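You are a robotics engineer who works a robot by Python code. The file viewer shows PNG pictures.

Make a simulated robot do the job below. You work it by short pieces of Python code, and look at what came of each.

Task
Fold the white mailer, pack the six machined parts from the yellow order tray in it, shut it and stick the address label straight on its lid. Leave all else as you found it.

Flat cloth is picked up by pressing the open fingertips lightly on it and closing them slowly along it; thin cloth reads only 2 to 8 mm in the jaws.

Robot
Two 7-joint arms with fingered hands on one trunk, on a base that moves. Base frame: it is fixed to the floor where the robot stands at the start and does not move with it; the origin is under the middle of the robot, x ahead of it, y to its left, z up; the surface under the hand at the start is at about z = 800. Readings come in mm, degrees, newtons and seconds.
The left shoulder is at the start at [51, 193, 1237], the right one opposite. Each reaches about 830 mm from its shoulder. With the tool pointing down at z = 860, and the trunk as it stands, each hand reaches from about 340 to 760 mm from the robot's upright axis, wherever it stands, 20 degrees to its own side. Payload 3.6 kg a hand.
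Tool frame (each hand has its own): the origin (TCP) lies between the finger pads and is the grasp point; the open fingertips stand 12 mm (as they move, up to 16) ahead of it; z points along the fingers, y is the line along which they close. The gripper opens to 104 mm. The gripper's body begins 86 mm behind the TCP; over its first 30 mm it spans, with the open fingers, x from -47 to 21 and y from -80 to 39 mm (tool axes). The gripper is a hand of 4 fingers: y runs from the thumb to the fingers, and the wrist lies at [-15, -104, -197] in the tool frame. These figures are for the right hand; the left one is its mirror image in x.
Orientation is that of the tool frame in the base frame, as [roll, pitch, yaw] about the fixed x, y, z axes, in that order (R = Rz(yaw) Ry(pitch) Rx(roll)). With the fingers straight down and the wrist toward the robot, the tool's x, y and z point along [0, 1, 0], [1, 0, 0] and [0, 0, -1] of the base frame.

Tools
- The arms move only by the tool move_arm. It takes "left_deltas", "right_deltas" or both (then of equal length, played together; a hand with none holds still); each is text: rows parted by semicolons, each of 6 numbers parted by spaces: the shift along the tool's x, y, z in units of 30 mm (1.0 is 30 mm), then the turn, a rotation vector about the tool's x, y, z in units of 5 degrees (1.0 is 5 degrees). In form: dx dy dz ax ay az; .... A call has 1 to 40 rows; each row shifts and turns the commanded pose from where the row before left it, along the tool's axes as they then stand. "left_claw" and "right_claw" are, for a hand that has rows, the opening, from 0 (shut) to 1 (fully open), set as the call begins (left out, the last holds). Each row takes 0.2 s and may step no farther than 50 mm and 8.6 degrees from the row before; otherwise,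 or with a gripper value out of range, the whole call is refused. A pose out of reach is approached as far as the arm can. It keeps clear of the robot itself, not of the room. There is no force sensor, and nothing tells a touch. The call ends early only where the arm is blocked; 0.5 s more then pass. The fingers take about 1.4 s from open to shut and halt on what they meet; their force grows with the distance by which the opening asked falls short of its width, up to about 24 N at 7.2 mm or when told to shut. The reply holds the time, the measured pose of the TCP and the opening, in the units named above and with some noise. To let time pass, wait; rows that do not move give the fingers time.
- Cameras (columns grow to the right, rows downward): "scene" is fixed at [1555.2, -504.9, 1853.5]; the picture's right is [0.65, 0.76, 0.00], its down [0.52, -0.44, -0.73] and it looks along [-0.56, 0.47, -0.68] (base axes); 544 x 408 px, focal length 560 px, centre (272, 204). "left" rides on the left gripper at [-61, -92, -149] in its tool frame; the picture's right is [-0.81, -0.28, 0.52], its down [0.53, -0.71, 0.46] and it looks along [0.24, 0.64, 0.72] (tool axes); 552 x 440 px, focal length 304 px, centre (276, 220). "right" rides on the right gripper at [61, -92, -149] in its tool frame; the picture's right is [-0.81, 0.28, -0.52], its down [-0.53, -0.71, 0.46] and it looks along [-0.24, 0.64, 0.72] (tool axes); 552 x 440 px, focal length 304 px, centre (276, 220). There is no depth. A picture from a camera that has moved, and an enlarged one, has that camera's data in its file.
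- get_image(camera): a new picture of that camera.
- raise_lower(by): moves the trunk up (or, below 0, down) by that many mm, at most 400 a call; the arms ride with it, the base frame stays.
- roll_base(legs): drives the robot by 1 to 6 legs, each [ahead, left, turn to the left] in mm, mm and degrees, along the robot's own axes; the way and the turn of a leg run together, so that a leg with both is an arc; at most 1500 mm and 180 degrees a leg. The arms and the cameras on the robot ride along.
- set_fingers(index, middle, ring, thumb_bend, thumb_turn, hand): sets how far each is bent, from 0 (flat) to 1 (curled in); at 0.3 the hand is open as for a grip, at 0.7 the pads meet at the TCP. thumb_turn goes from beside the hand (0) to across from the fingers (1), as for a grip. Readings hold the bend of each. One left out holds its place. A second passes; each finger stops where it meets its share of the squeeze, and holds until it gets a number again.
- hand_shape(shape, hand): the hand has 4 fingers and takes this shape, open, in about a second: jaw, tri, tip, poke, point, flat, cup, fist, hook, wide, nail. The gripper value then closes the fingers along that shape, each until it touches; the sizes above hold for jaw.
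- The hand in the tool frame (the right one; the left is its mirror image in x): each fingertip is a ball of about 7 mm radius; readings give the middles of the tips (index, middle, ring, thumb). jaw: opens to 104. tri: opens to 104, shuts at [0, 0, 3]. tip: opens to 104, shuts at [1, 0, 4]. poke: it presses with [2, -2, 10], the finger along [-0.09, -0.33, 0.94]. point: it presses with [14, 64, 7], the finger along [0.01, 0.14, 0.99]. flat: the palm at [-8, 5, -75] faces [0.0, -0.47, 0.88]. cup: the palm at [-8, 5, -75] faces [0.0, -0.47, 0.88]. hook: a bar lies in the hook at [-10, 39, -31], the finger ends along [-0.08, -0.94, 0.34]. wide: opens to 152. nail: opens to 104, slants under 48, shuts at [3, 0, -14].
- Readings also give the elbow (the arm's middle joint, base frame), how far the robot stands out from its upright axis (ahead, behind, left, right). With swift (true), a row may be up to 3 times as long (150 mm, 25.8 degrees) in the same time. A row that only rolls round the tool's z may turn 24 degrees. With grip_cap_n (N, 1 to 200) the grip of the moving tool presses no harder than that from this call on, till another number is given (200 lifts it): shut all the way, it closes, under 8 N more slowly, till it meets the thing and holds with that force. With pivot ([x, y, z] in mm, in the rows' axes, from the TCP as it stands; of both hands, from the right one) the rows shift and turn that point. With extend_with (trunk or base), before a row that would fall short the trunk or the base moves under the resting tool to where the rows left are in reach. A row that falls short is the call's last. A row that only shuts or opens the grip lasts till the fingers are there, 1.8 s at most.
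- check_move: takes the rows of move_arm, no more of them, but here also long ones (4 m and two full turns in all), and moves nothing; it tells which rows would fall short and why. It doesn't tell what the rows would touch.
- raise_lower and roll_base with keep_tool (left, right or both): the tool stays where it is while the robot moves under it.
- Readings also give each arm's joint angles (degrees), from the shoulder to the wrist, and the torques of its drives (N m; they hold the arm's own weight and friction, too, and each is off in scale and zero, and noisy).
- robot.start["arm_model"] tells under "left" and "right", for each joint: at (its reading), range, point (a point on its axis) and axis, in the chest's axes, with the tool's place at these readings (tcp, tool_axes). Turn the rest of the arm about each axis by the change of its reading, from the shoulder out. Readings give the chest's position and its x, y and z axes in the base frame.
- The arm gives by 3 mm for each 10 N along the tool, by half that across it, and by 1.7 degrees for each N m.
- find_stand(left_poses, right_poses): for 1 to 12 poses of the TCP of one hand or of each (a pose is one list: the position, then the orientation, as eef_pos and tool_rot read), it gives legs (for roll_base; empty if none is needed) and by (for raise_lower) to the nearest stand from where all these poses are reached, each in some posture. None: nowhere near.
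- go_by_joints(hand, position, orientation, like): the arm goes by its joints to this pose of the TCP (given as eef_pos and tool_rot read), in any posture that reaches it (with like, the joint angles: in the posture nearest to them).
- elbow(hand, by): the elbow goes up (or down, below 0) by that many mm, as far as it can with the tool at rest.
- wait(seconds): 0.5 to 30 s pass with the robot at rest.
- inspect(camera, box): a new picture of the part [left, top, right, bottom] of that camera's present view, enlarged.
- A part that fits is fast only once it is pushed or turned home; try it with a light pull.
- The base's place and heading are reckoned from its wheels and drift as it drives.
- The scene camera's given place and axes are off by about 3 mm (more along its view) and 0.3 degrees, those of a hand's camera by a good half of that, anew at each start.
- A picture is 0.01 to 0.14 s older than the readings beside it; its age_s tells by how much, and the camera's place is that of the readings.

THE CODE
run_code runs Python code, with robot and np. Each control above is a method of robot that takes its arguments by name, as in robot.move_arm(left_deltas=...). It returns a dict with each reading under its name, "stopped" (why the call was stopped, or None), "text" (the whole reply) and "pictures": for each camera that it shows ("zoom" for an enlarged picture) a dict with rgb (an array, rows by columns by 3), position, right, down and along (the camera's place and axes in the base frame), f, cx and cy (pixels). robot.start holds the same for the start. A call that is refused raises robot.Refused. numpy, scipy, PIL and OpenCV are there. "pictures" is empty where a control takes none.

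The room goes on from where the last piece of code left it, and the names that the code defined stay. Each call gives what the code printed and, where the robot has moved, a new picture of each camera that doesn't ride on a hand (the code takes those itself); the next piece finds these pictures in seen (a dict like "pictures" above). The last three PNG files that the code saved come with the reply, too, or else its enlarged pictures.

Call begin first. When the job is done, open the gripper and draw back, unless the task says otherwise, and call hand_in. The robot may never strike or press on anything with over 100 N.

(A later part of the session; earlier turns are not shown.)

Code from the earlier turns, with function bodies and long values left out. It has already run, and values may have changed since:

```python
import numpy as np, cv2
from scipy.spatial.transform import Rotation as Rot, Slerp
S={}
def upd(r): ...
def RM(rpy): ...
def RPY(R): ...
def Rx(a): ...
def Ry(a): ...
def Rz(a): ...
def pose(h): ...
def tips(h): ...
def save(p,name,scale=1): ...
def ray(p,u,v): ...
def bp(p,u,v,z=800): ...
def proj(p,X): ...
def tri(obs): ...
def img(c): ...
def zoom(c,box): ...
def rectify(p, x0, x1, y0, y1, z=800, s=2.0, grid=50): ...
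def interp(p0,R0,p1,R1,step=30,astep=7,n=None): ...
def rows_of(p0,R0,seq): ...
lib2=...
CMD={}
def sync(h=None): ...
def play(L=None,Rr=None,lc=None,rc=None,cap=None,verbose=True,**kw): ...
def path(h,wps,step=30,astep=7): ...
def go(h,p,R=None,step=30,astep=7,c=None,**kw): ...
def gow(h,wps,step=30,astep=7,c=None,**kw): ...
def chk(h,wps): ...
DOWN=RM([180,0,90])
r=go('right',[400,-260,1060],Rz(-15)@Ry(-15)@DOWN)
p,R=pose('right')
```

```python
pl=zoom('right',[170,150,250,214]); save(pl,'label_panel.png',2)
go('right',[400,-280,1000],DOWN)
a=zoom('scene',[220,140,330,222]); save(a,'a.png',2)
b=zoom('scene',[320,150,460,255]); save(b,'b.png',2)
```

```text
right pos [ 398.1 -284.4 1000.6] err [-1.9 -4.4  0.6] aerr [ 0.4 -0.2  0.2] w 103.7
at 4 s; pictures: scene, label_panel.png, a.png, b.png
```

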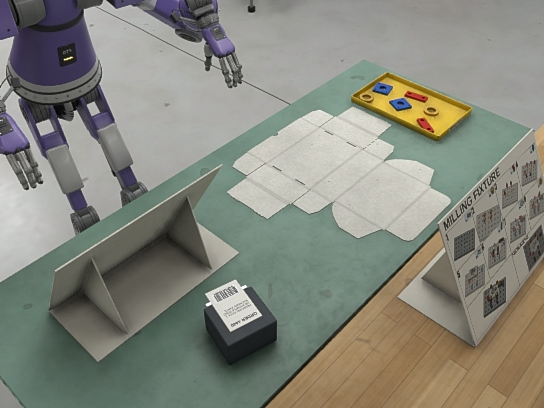

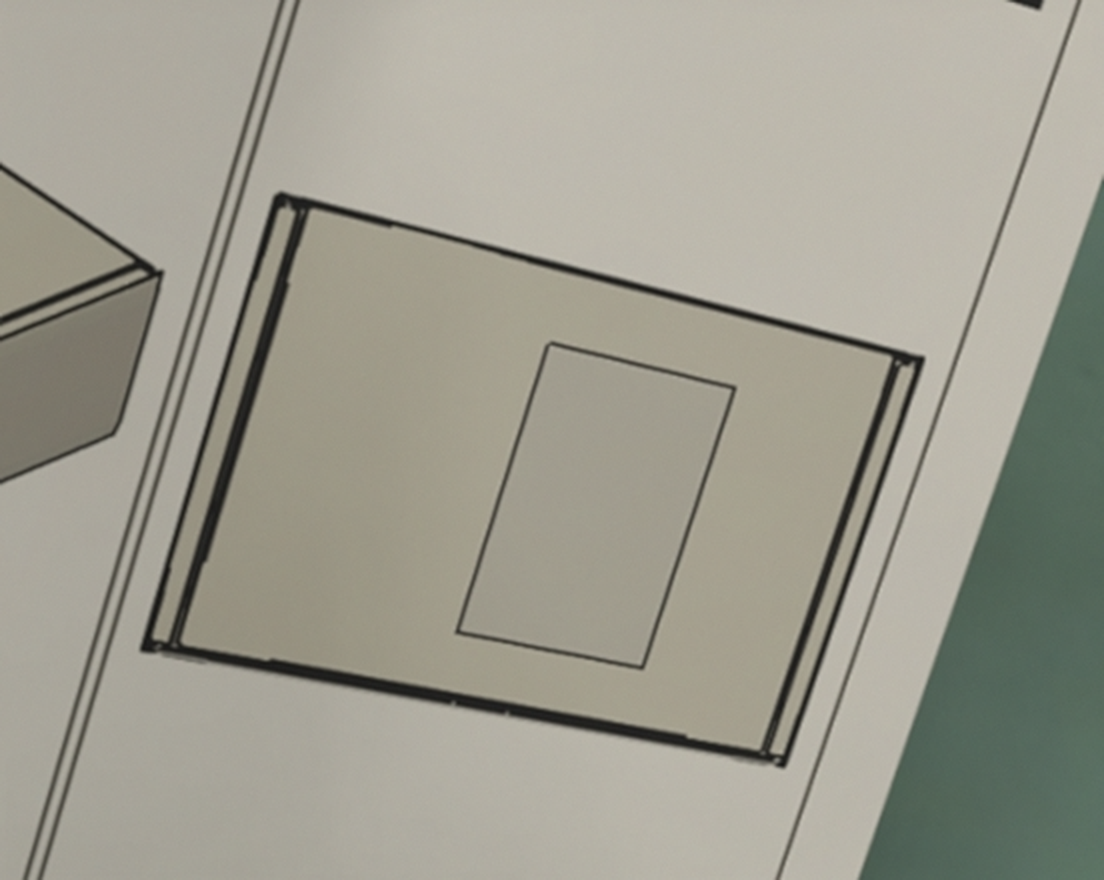

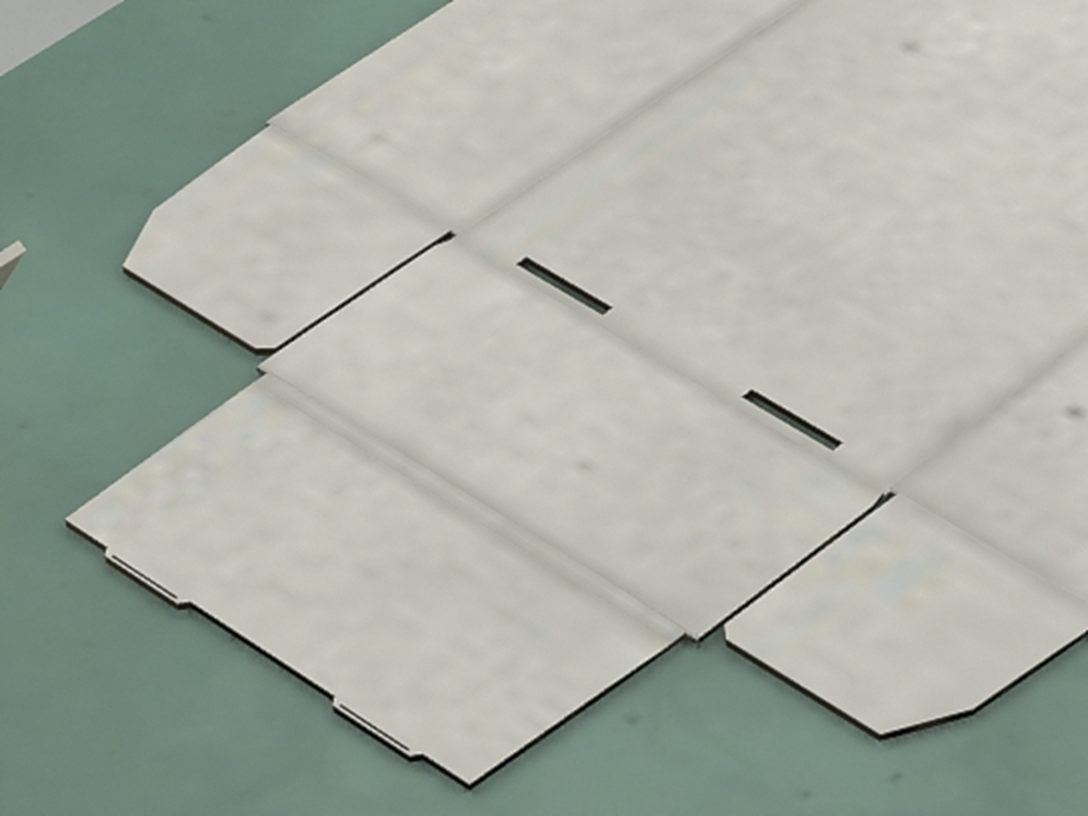

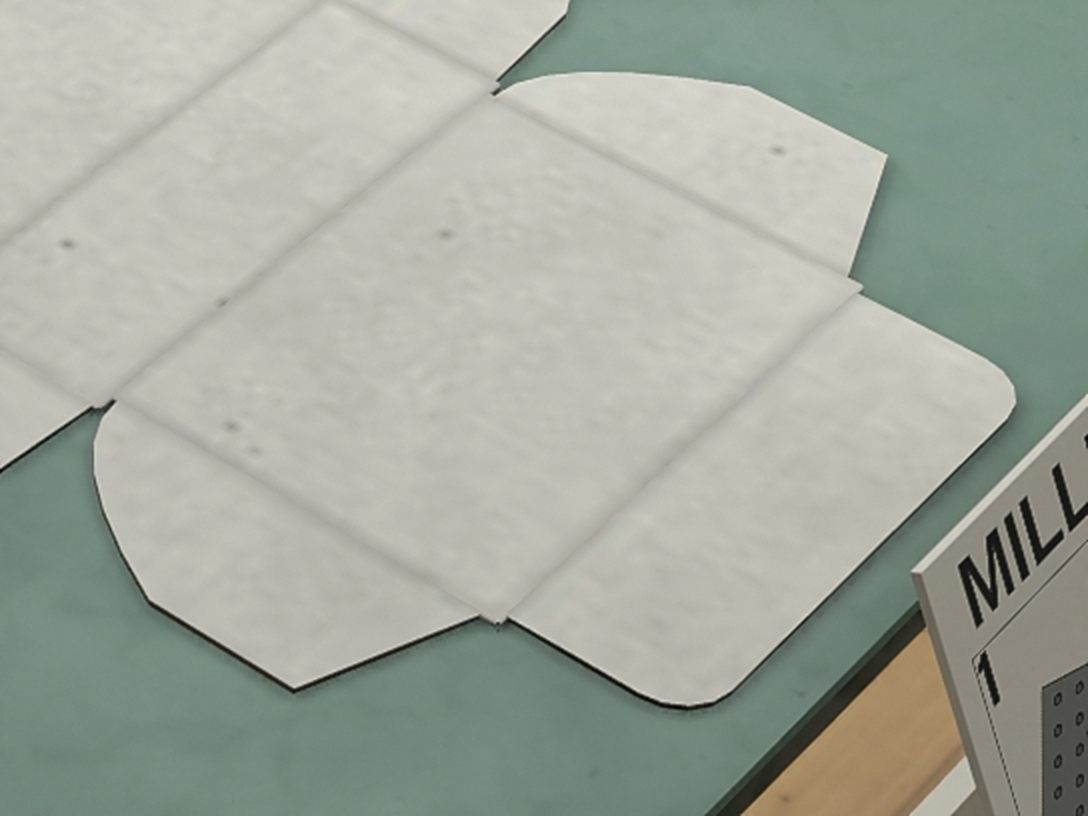

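```python
sync()
L0=img('left'); SC0=img('scene')
ZB0=zoom('scene',[210,90,470,260])
r=upd(robot.roll_base(legs=[[0,385,0],[65,0,7]])); print(r['text']); sync()
save(img('left'),'l.png',2); save(img('right'),'r.png',2)
```

```text
time: 9.3
left_eef_pos: [385.5, 740.9, 1011.8]
left_tool_rot: [180.0, 0.0, 97.3]
left_grip_width: 103.6
left_shape: jaw
left_bend: [0.3, 0.3, 0.3, 0.3, 0.97]
left_fingertips: [[-6.1, 58.2, 2.8], [11.0, 58.6, 3.9], [27.7, 60.0, 0.5], [0.4, -58.9, 2.6]]
left_joint angles: [15.3, 45.1, 23.2, 143.3, 49.0, -99.3, 24.0]
left_joint torques: [5.7, 9.01, 3.75, 3.07, -0.23, 0.69, -0.01]
left_elbow: [68.9, 811.7, 1024.0]
right_eef_pos: [497.4, 156.2, 1000.4]
right_tool_rot: [179.9, -0.3, 97.3]
right_grip_width: 103.7
right_shape: jaw
right_bend: [0.3, 0.3, 0.3, 0.3, 0.97]
right_fingertips: [[5.8, 58.2, 3.0], [-11.3, 59.5, 3.7], [-27.3, 59.1, 0.7], [0.7, -59.4, 2.5]]
right_joint angles: [25.2, 44.1, 8.9, 138.5, 42.2, -98.6, 27.0]
right_joint torques: [5.84, 8.05, 3.78, 1.92, -0.29, 0.72, 0.13]
right_elbow: [212.2, -8.4, 1018.6]
trunk travel left (down, up): [-465.0, 71.0]
robot x, y, heading: [66.3, 386.9, 7.1]
stands out: [475.0, 260.0, 499.0, 490.0]
chest position: [98.8, 393.3, 1243.8]
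chest axes: [[0.9247, 0.1158, -0.3625], [-0.1244, 0.9922, -0.0002], [0.3597, 0.0453, 0.932]]
at 9 s; pictures: scene, l.png, r.png
```

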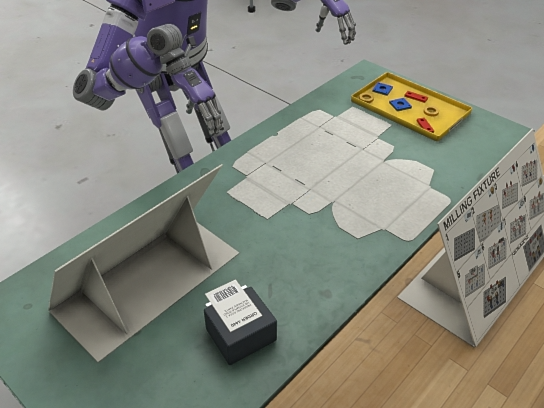

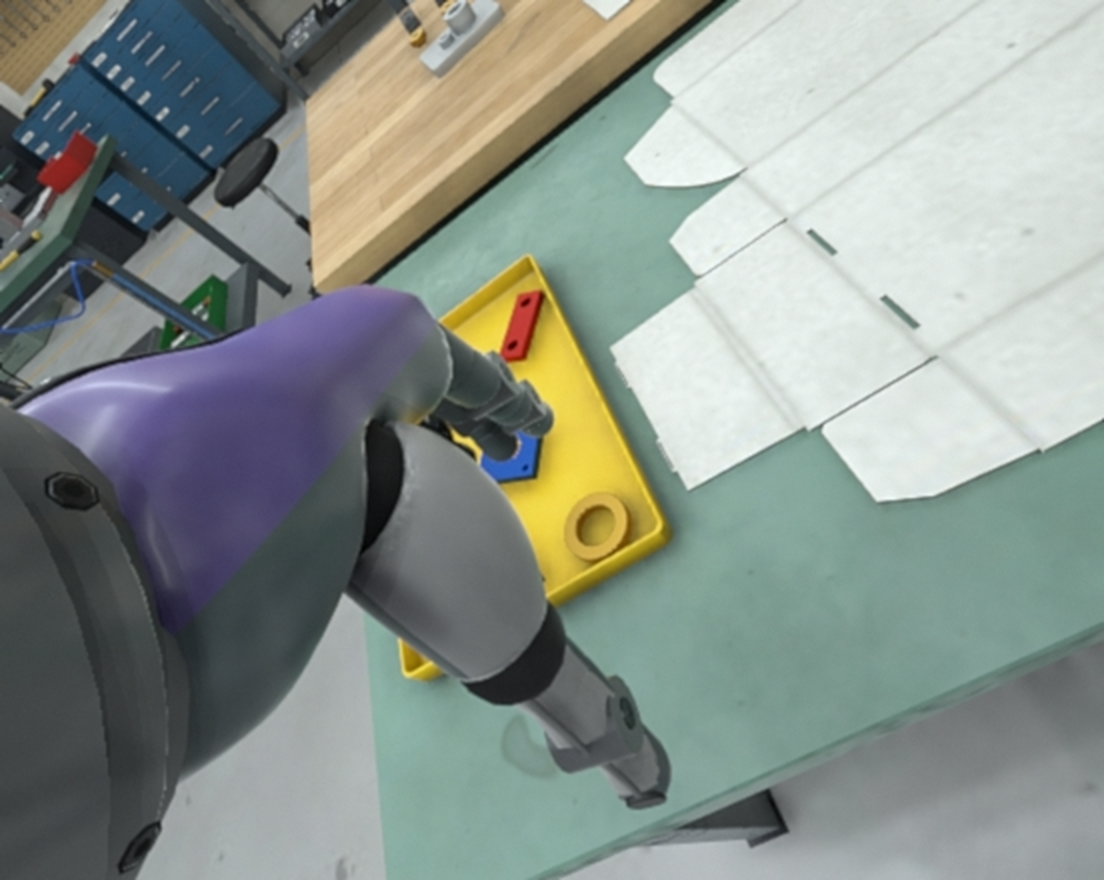

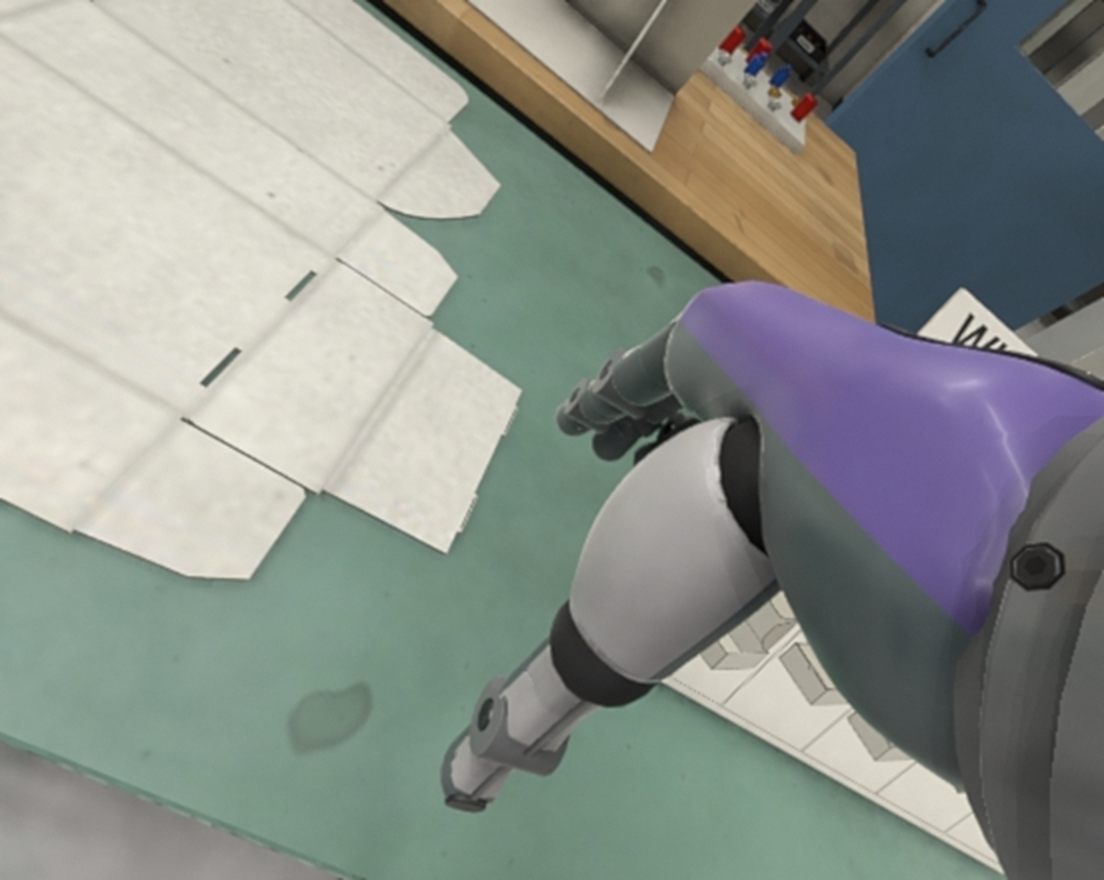

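```python
lib3 = r'''
WO=np.array([66.3,386.9,0.]); WR=Rz(7.0)
SCORR=[np.eye(3),np.zeros(3)]   # correction of the scene camera in W
def toW(p): return WR.T@(np.array(p,float)-WO)
def toB(p): return WR@np.array(p,float)+WO
def pose(h): return toW(S[h+'_eef_pos']), WR.T@RM(S[h+'_tool_rot'])
def camW(p,c):
    q=dict(p); q['position']=toW(p['position'])
    for k in('right','down','along'): q[k]=WR.T@np.array(p[k])
    if c=='scene':
        q['position']=q['position']+SCORR[1]
        for k in('right','down','along'): q[k]=SCORR[0]@q[k]
    q['cam']=c
    return q
def img(c):
    r=robot.get_image(camera=c); upd(r); return camW(r['pictures'][c],c)
def zoom(c,box):
    r=robot.inspect(camera=c,box=[int(round(b)) for b in box]); upd(r); return camW(r['pictures']['zoom'],c)
def zat(c,X,half):
    p=img(c); u,v=proj(p,np.array(X,float)); H,W=p['rgb'].shape[:2]
    hw=half; hh=half*H/W
    u=min(max(u,hw),W-hw); v=min(max(v,hh),H-hh)
    return zoom(c,[u-hw,v-hh,u+hw,v+hh])
'''
open('lib3.py','w').write(lib3); exec(lib3); sync()
print(pose('left'),pose('right'))
L1=img('left');R1=img('right');Z1=zoom('scene',[210,90,470,260])
for p,n in((L1,'a'),(R1,'b'),(Z1,'c')): rectify(p,300,1000,-350,400,z=802,s=1.4).save(n+'.png')
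```

```text
(array([ 359.96,  312.46, 1011.8 ]), array([[-0.01,  1.  ,  0.  ],
       [ 1.  ,  0.01,  0.  ],
       [ 0.  ,  0.  , -1.  ]])) (array([ 399.77, -281.52, 1000.4 ]), array([[-0.01,  1.  ,  0.  ],
       [ 1.  ,  0.01,  0.01],
       [ 0.01,  0.  , -1.  ]]))
at 9 s; pictures: a.png, b.png, c.png
```

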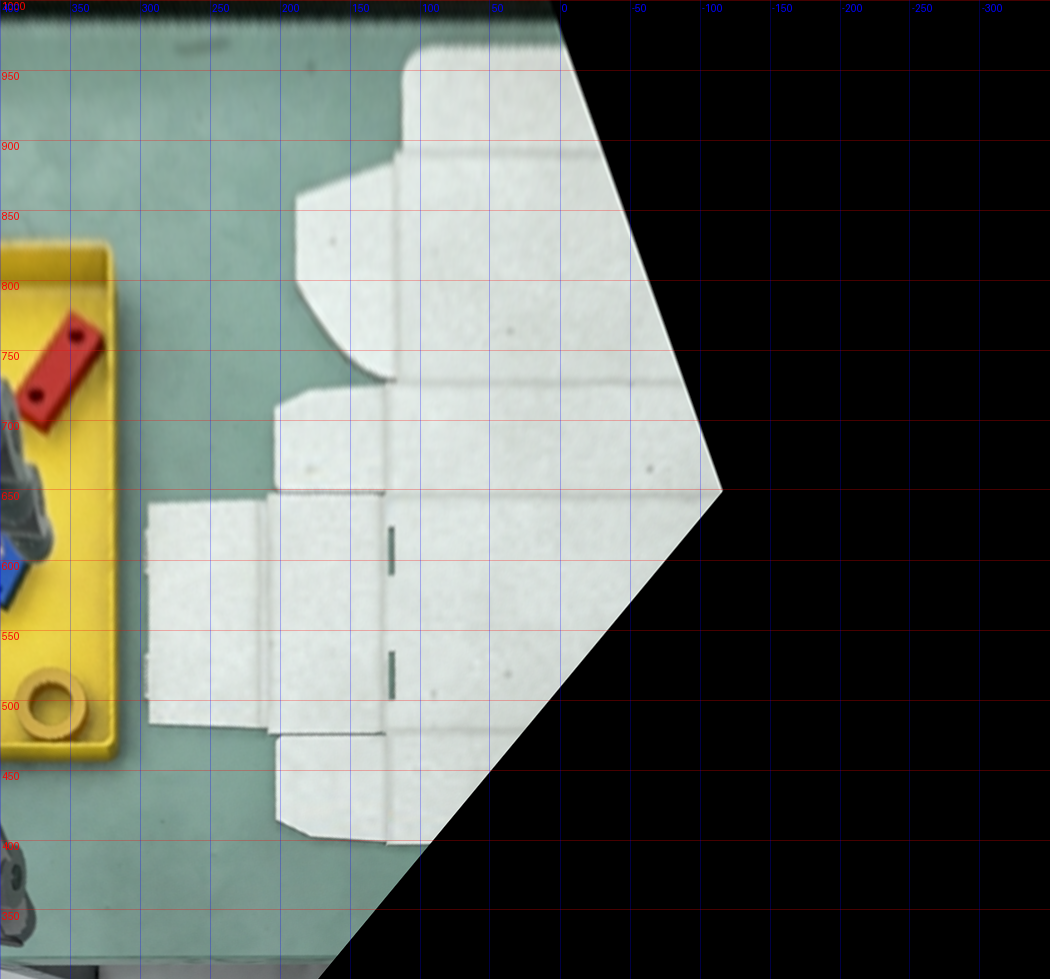

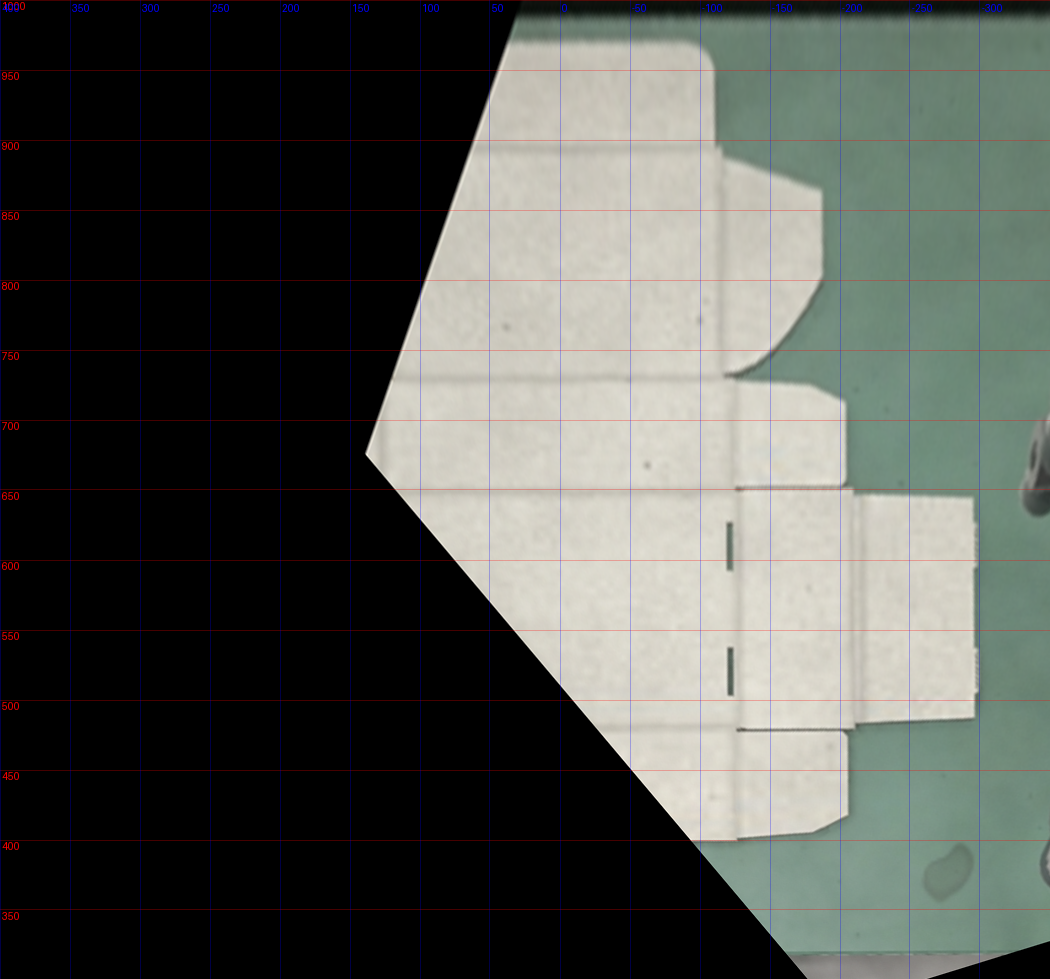

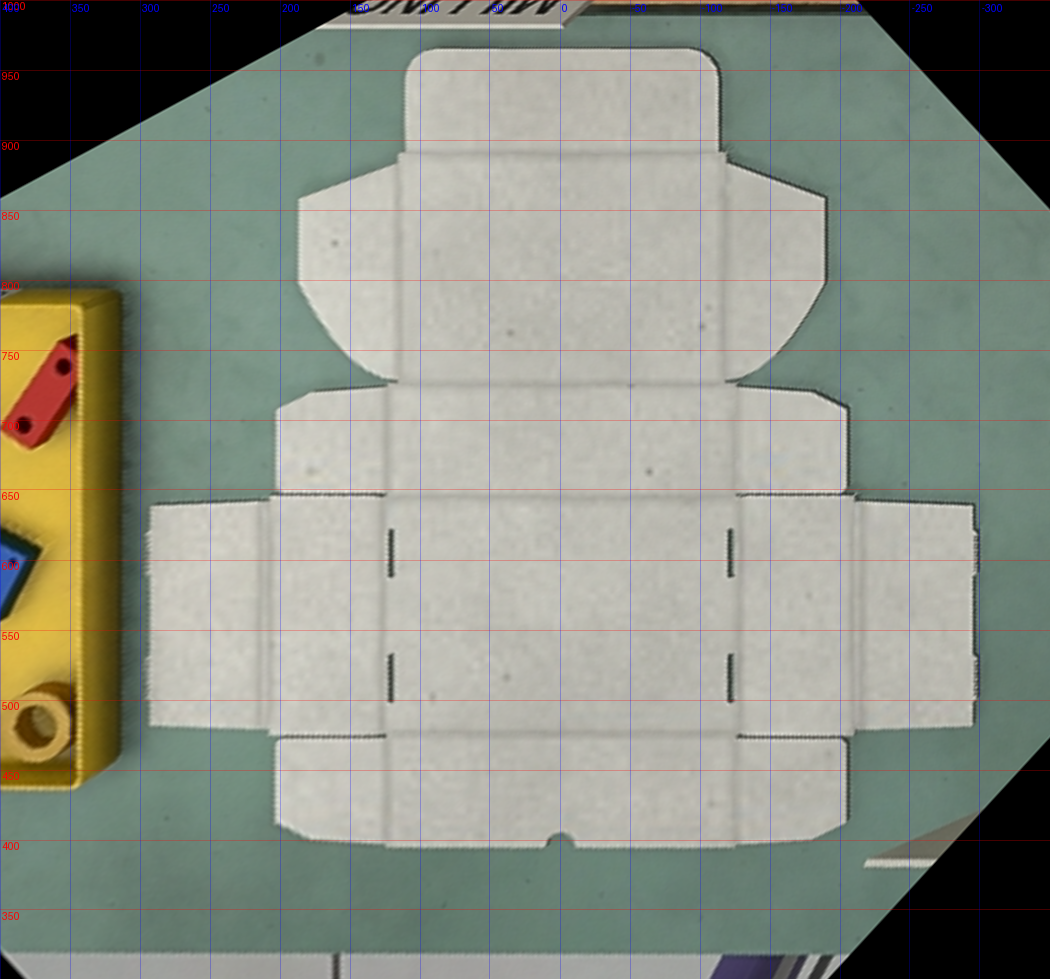

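```python
sync()
go('right',[520,-20,930],DOWN)
FT={}
for b in [0,0.15,0.3,0.45,0.6,0.8,1.0]:
    r=upd(robot.set_fingers(index=b,middle=b,ring=b,thumb_bend=0,thumb_turn=0,hand='right'))
    FT[b]=np.array(S['right_fingertips']); print(b,S['right_bend'],S['right_fingertips'])
r=upd(robot.set_fingers(index=0,middle=0,ring=0,hand='right'))
for tt in [0,0.5,1]:
  for tb in [0,0.5,1]:
    r=upd(robot.set_fingers(thumb_bend=tb,thumb_turn=tt,hand='right'))
    print(tb,tt,S['right_bend'],S['right_fingertips'][3])
r=upd(robot.hand_shape(shape='nail',hand='right')); print(S['right_bend'],S['right_fingertips'],S['right_grip_width'])
go('right',[520,-20,930],DOWN,c=0.4); print(S['right_bend'],S['right_fingertips'],S['right_grip_width'])
save(img('left'),'l.png',2)
save(zat('scene',[500,-20,980],55),'a.png',2)
```

```text
right pos [521.23 -20.98 928.9 ] err [ 1.23 -0.98 -1.1 ] aerr [-0.2  0.2  0.2] w 103.7
0 [0.18, 0.08, 0.0, 0.04, 0.71] [[8.9, 75.0, -5.6], [-10.9, 95.4, -11.7], [-32.2, 97.0, -23.9], [40.0, -78.1, -13.3]]
0.15 [0.15, 0.15, 0.15, 0.04, 0.37] [[9.8, 78.8, -7.8], [-10.2, 84.5, -2.7], [-30.0, 80.9, -9.2], [86.4, -67.6, -45.8]]
0.3 [0.31, 0.3, 0.3, 0.01, 0.05] [[6.7, 58.1, 3.3], [-11.7, 58.0, 3.6], [-27.4, 58.6, 0.4], [105.8, -48.4, -86.8]]
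0.45 [0.32, 0.45, 0.45, 0.05, 0.0] [[7.0, 56.5, 2.5], [-11.2, 39.4, 3.9], [-26.5, 39.6, -0.2], [107.2, -44.2, -88.9]]
0.6 [0.59, 0.6, 0.6, 0.05, 0.0] [[6.6, 19.8, 4.1], [-11.2, 19.3, 4.0], [-26.9, 20.9, 0.2], [107.2, -44.2, -88.9]]
0.8 [0.77, 0.79, 0.79, 0.05, 0.0] [[4.7, -8.2, -8.7], [-9.2, -10.0, -14.2], [-25.0, -10.2, -18.0], [107.2, -44.2, -88.9]]
1.0 [0.85, 0.92, 0.92, 0.05, 0.0] [[4.3, -18.0, -26.1], [-8.5, -18.8, -42.2], [-23.1, -21.6, -48.1], [107.2, -44.2, -88.9]]
0 0 [0.17, 0.28, 0.34, 0.04, 0.0] [107.2, -44.2, -88.9]
0.5 0 [0.0, 0.05, 0.07, 0.4, 0.12] [99.2, -5.5, -70.6]
1 0 [0.0, 0.0, 0.0, 1.0, 0.18] [43.1, 45.2, -55.0]
0 0.5 [0.0, 0.0, 0.0, 0.19, 0.34] [84.9, -58.5, -37.4]
0.5 0.5 [0.0, 0.0, 0.0, 0.32, 0.57] [70.7, -47.4, -17.9]
1 0.5 [0.0, 0.0, 0.0, 0.84, 0.29] [48.5, 22.5, -19.2]
0 1 [0.0, 0.0, 0.0, 0.13, 0.35] [77.8, -63.4, -31.8]
0.5 1 [0.0, 0.0, 0.0, 0.32, 0.95] [10.3, -51.4, 4.1]
1 1 [0.0, 0.0, 0.0, 0.76, 0.91] [2.9, 14.6, -2.4]
[0.31, 0.9, 0.93, 0.33, 1.0] [[-0.1, 58.6, 2.2], [-9.7, -3.2, -41.6], [-24.6, -6.9, -52.9], [-0.6, -54.7, 2.7]] 93.0
right pos [520.92 -21.04 929.3 ] err [ 0.92 -1.04 -0.7 ] aerr [-0.1  0.1  0.3] w 42.6
[0.63, 0.93, 0.95, 0.41, 1.0] [[0.7, 27.9, -14.4], [-9.4, -4.1, -46.5], [-24.9, -6.7, -54.6], [1.2, -29.3, -14.6]] 42.6
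at 35 s; pictures: scene, l.png, a.png
```

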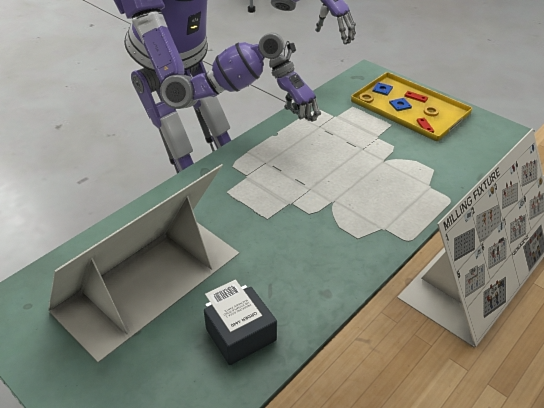

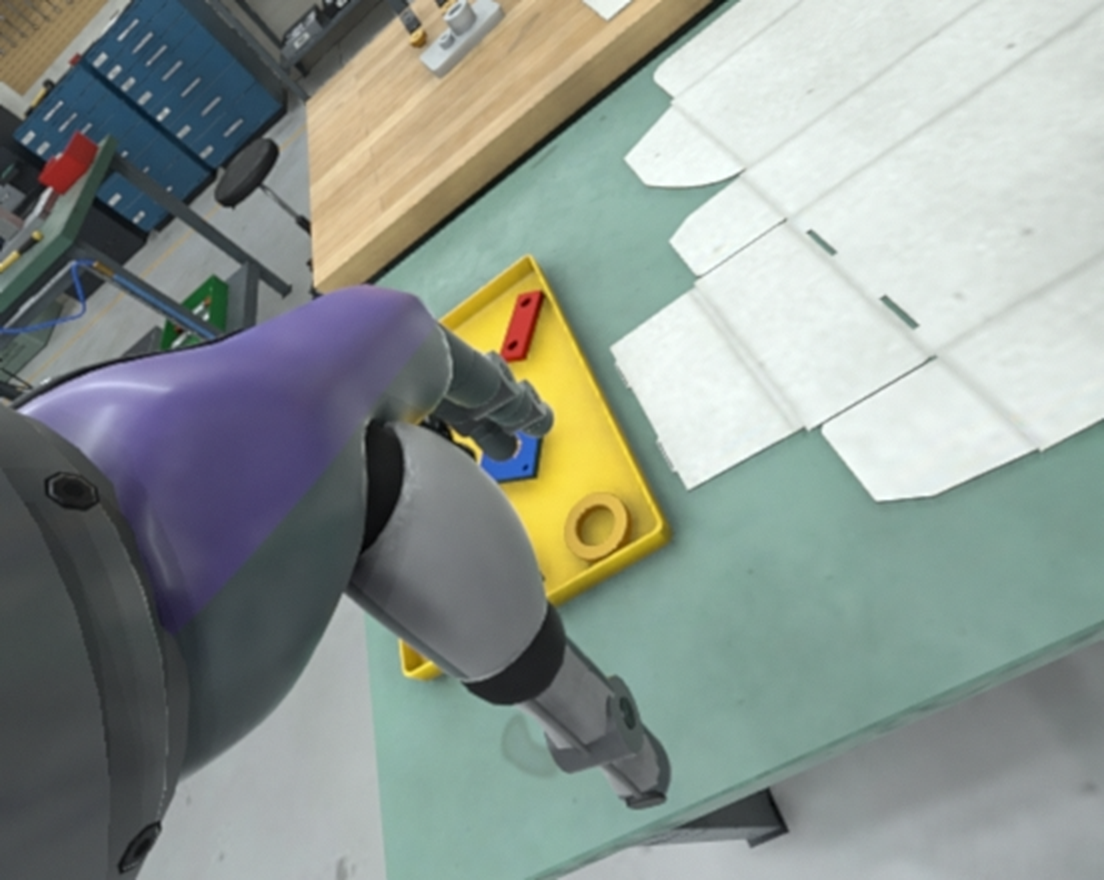

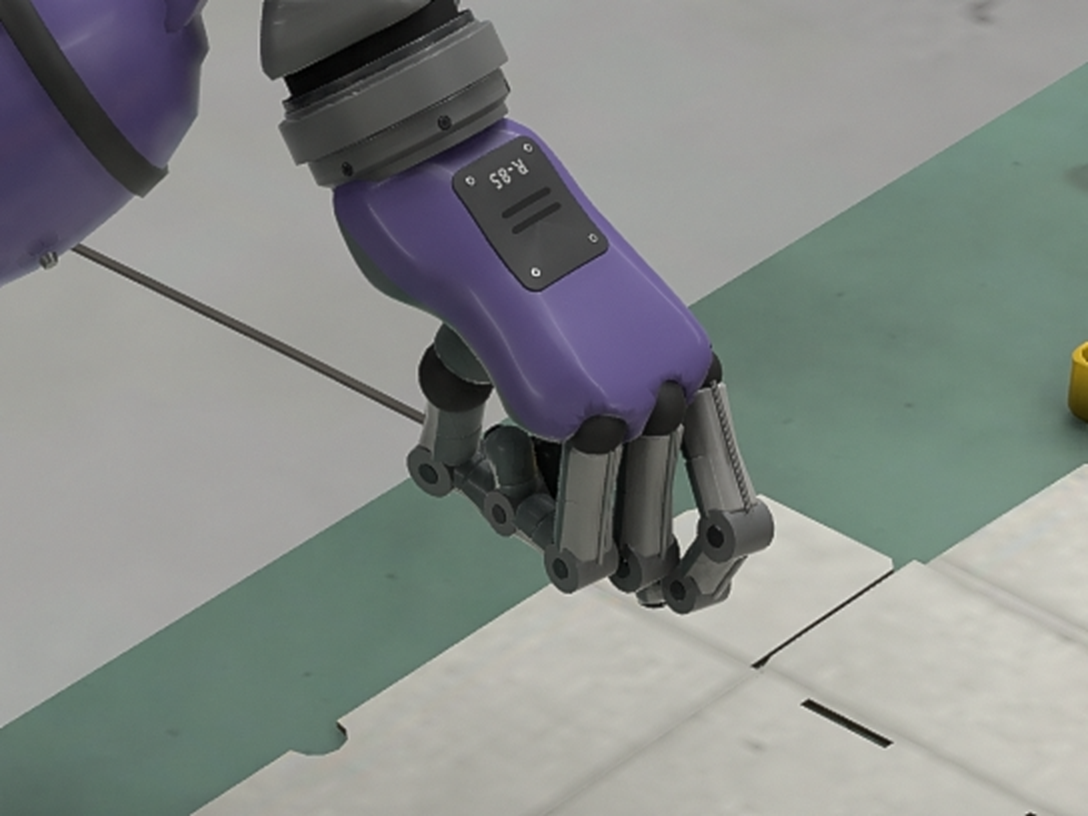

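```python
lib4 = r'''
from scipy.optimize import least_squares
AM=robot.start['arm_model']
def chest():
    return toW(S['chest position']), WR.T@np.array(S['chest axes']).T
def fk(h,q,ch=None,full=False):
    m=AM[h]; T=np.eye(3); t=np.zeros(3); pts=[]
    for i in range(7):
        P=np.array(m['point'][i]); a=np.array(m['axis'][i]); a=a/np.linalg.norm(a)
        pts.append(T@P+t)
        Ri=Rot.from_rotvec(a*np.radians(q[i]-m['at'][i])).as_matrix()
        t=t+T@(P-Ri@P); T=T@Ri
    p=T@np.array(m['tcp'])+t; R=T@np.array(m['tool_axes']).T
    cp,cR=ch if ch is not None else chest()
    if full: return cp+cR@p, cR@R, np.array([cp+cR@x for x in pts])
    return cp+cR@p, cR@R
def ik(h,p,R,q0=None,ch=None,margin=3):
    lo,hi=np.array(AM[h]['range']).T; lo=lo+margin; hi=hi-margin
    q0=np.clip(np.array(S[h+'_joint angles'] if q0 is None else q0,float),lo+.01,hi-.01)
    def f(q):
        pp,RR=fk(h,q,ch)
        return np.r_[pp-p,np.degrees(Rot.from_matrix(RR@R.T).as_rotvec())*3,(q-q0)*0.01]
    s=least_squares(f,q0,bounds=(lo,hi),max_nfev=60)
    return s.x,float(np.linalg.norm(s.fun[:6]))
'''
open('lib4.py','w').write(lib4); exec(lib4)
for h in('left','right'):
    p,R=fk(h,S[h+'_joint angles']); print(p-pose(h)[0],np.degrees(Rot.from_matrix(R@pose(h)[1].T).as_rotvec()),S[h+'_joint angles'])
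sync()
go('left',[450,230,930],Rz(-35)@DOWN)
save(img('left'),'l.png',2)
p,R=pose('right')
save(zat('left',p+[0,0,25],55),'a.png',2)
save(zat('right',p+[0,0,15],75),'b.png',2)
```

```text
[-0.62  1.84  0.04] [ 0.1 -0.  -0.1] [15.2, 45.1, 23.2, 143.2, 48.9, -99.3, 23.9]
[-1.74  0.22 -0.67] [ 0.13  0.02 -0.07] [56.5, 11.6, -42.3, 105.1, 7.6, -96.0, 43.8]
left pos [449.78 230.81 929.6 ] err [-0.22  0.81 -0.4 ] aerr [-0.16  0.12 -0.3 ] w 103.6
at 37 s; pictures: scene, l.png, a.png, b.png
```

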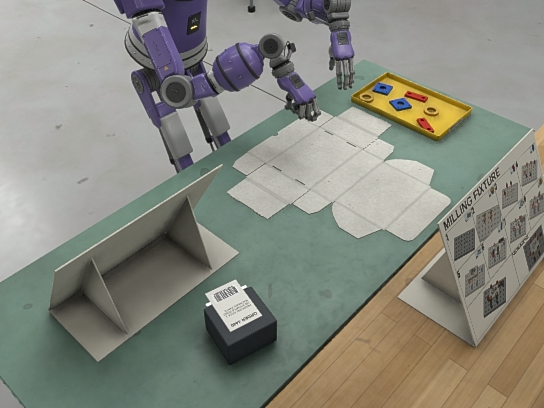

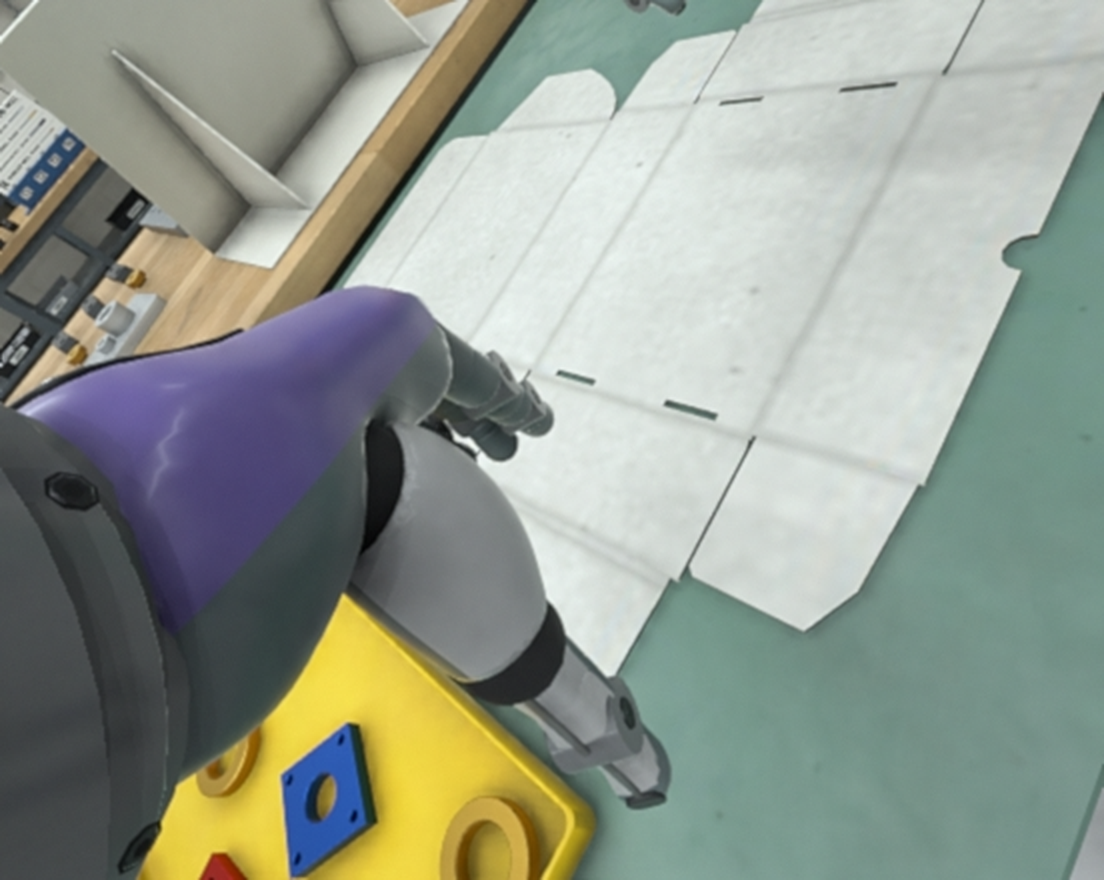

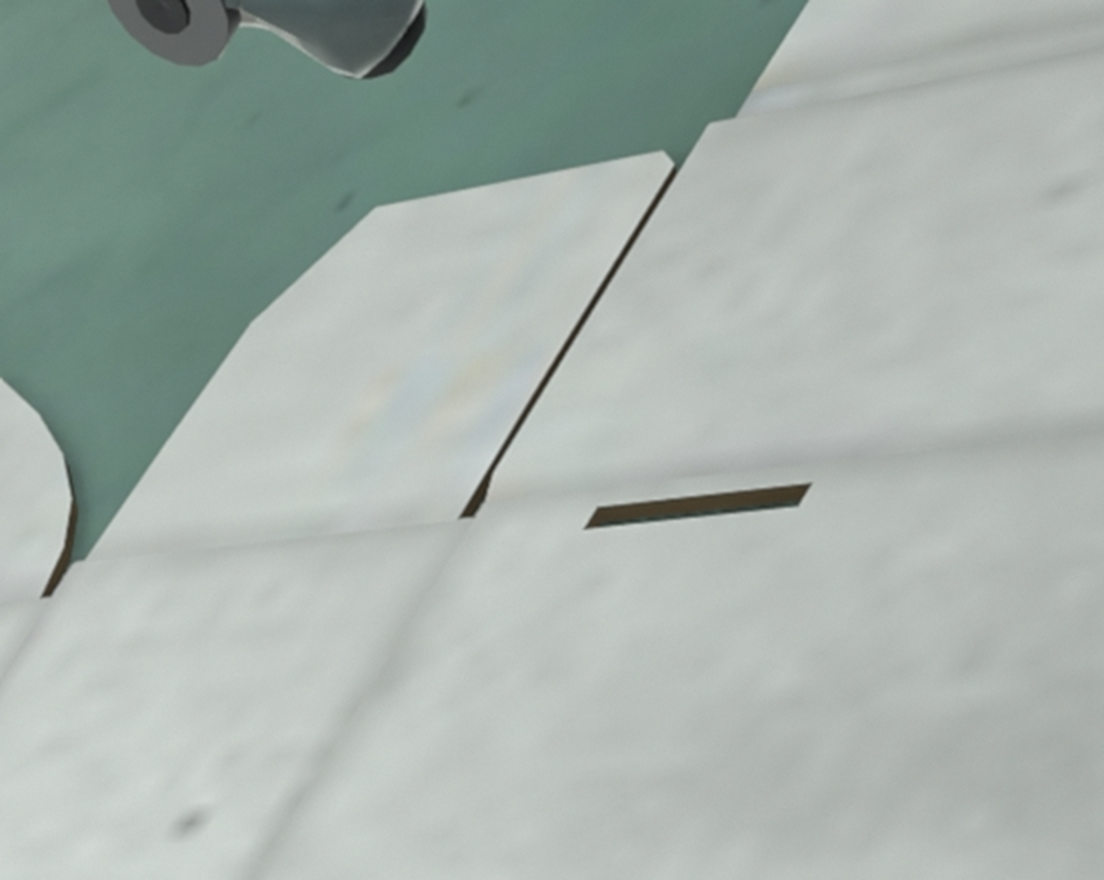

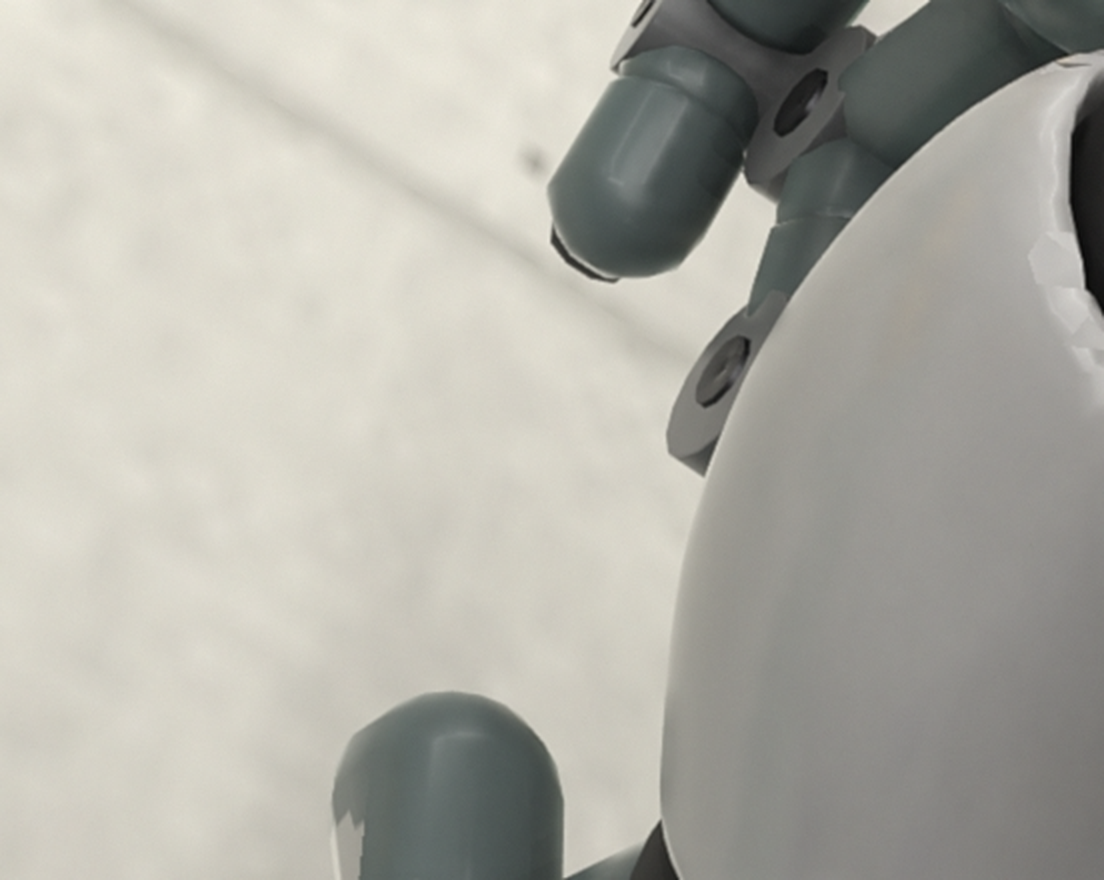

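```python
sync()
for yaw in (-30,-50,-70,-90):
    print(yaw,ik('left',np.array([575,170,815.]),Rz(yaw)@DOWN))
RL=Rz(-60)@DOWN
go('left',[580,165,850],RL,c=0.4)
go('left',[580,165,822],RL,step=15)
sync('left')
go('left',[580,165,820],RL)
for z in np.arange(818,808,-1.0):
    go('left',[580,165,z],RL,verbose=False)
    p,R=pose('left'); print(z,p-CMD['left'][0],tips('left')[:,2],S['left_joint torques'])
    if p[2]-z>1.5: break
```

```text
-30 (array([ 49.02,  21.81, -21.68,  79.71,  38.48, -63.46, -15.73]), 0.002307147795628381)
-50 (array([ 54.34,  21.9 , -21.52,  70.01,  53.78, -67.61, -42.61]), 0.004740143634845498)
-70 (array([ 61.78,  18.87, -20.38,  55.88,  61.26, -76.71, -68.46]), 0.008941470018818115)
-90 (array([ 73.01,  13.56, -19.47,  33.95,  60.77, -85.48, -94.6 ]), 0.022950962973553094)
left pos [581.14 165.01 849.7 ] err [ 1.14  0.01 -0.3 ] aerr [0.17 0.1  0.2 ] w 37.9
left pos [580.51 166.39 822.7 ] err [0.51 1.39 0.7 ] aerr [0.17 0.1  0.2 ] w 40.6
left pos [579.38 163.81 821.  ] err [-0.62 -1.19  1.  ] aerr [ 0.27 -0.07  0.  ] w 40.6
818.0 [-0.94  0.26  0.4 ] [813.92 814.31 818.29 815.15] [15.82, 2.36, 3.52, 5.41, 0.56, 0.45, -0.09]
817.0 [-0.67  0.83 -0.  ] [812.52 812.91 816.89 813.75] [15.66, 2.55, 3.58, 5.65, 0.55, 0.46, -0.03]
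816.0 [-0.58 -0.08  0.2 ] [811.72 812.11 816.09 812.95] [15.47, 2.3, 3.42, 5.81, 0.56, 0.44, -0.07]
815.0 [-0.94 -0.54  0.1 ] [810.63 810.99 814.95 811.85] [15.07, 2.43, 3.32, 5.33, 0.45, 0.33, -0.09]
814.0 [-0.85 -0.66  1.  ] [810.53 810.89 814.85 811.75] [14.18, 2.53, 2.43, 4.55, 0.18, 0.38, -0.16]
813.0 [-0.77 -0.77  1.9 ] [810.43 810.79 814.75 811.65] [13.51, 2.4, 2.17, 4.12, 0.05, 0.44, -0.21]
at 43 s; pictures: scene
```

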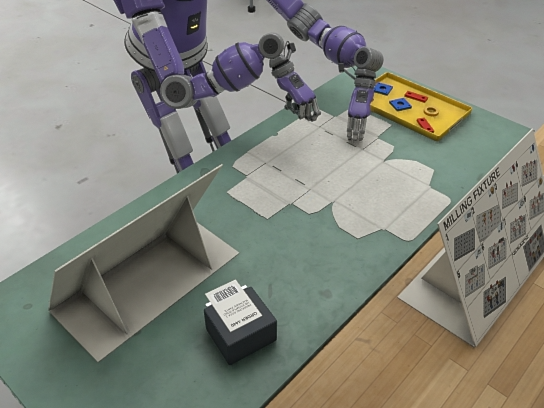

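```python
go('left',[580,165,812],RL)
upd(robot.set_fingers(index=0,middle=0,ring=0,hand='right')); upd(robot.wait(seconds=2))
print(S['right_bend'],S['right_fingertips'])
def gopt(h,X,R,off,**kw):
    return go(h,np.array(X,float)-R@np.array(off,float),R,**kw)
TH=np.array(S['right_fingertips'][3])
sync('right')
print(ik('right',np.array([375,-50,810.])-DOWN@TH,DOWN))
gopt('right',[372,-50,840],DOWN,TH)
print(tips('right'))
save(zat('scene',[420,-50,860],50),'a.png',2)
save(img('right'),'r.png',2)
save(img('left'),'l.png',2)
```

```text
left pos [579.42 164.11 814.9 ] err [-0.58 -0.89  2.9 ] aerr [ 0.19 -0.12 -0.1 ] w 41.0
[0.03, 0.23, 0.29, 0.42, 1.0] [[10.8, 94.0, -22.2], [-11.1, 73.2, -7.0], [-29.9, 62.5, -11.5], [1.4, -28.9, -15.4]]
(array([ 32.45,  23.9 , -49.68, 115.24,  -5.53, -81.22,  54.52]), 0.001989756720371922)
right pos [399.34 -51.15 825.6 ] err [-1.56  0.25  1.  ] aerr [ 0.1 -0.3 -0.4] w 113.1
[[497.48 -40.28 852.93]
 [496.4  -63.15 838.49]
 [487.13 -83.59 842.31]
 [370.37 -49.57 840.85]]
at 48 s; pictures: scene, a.png, r.png, l.png
```

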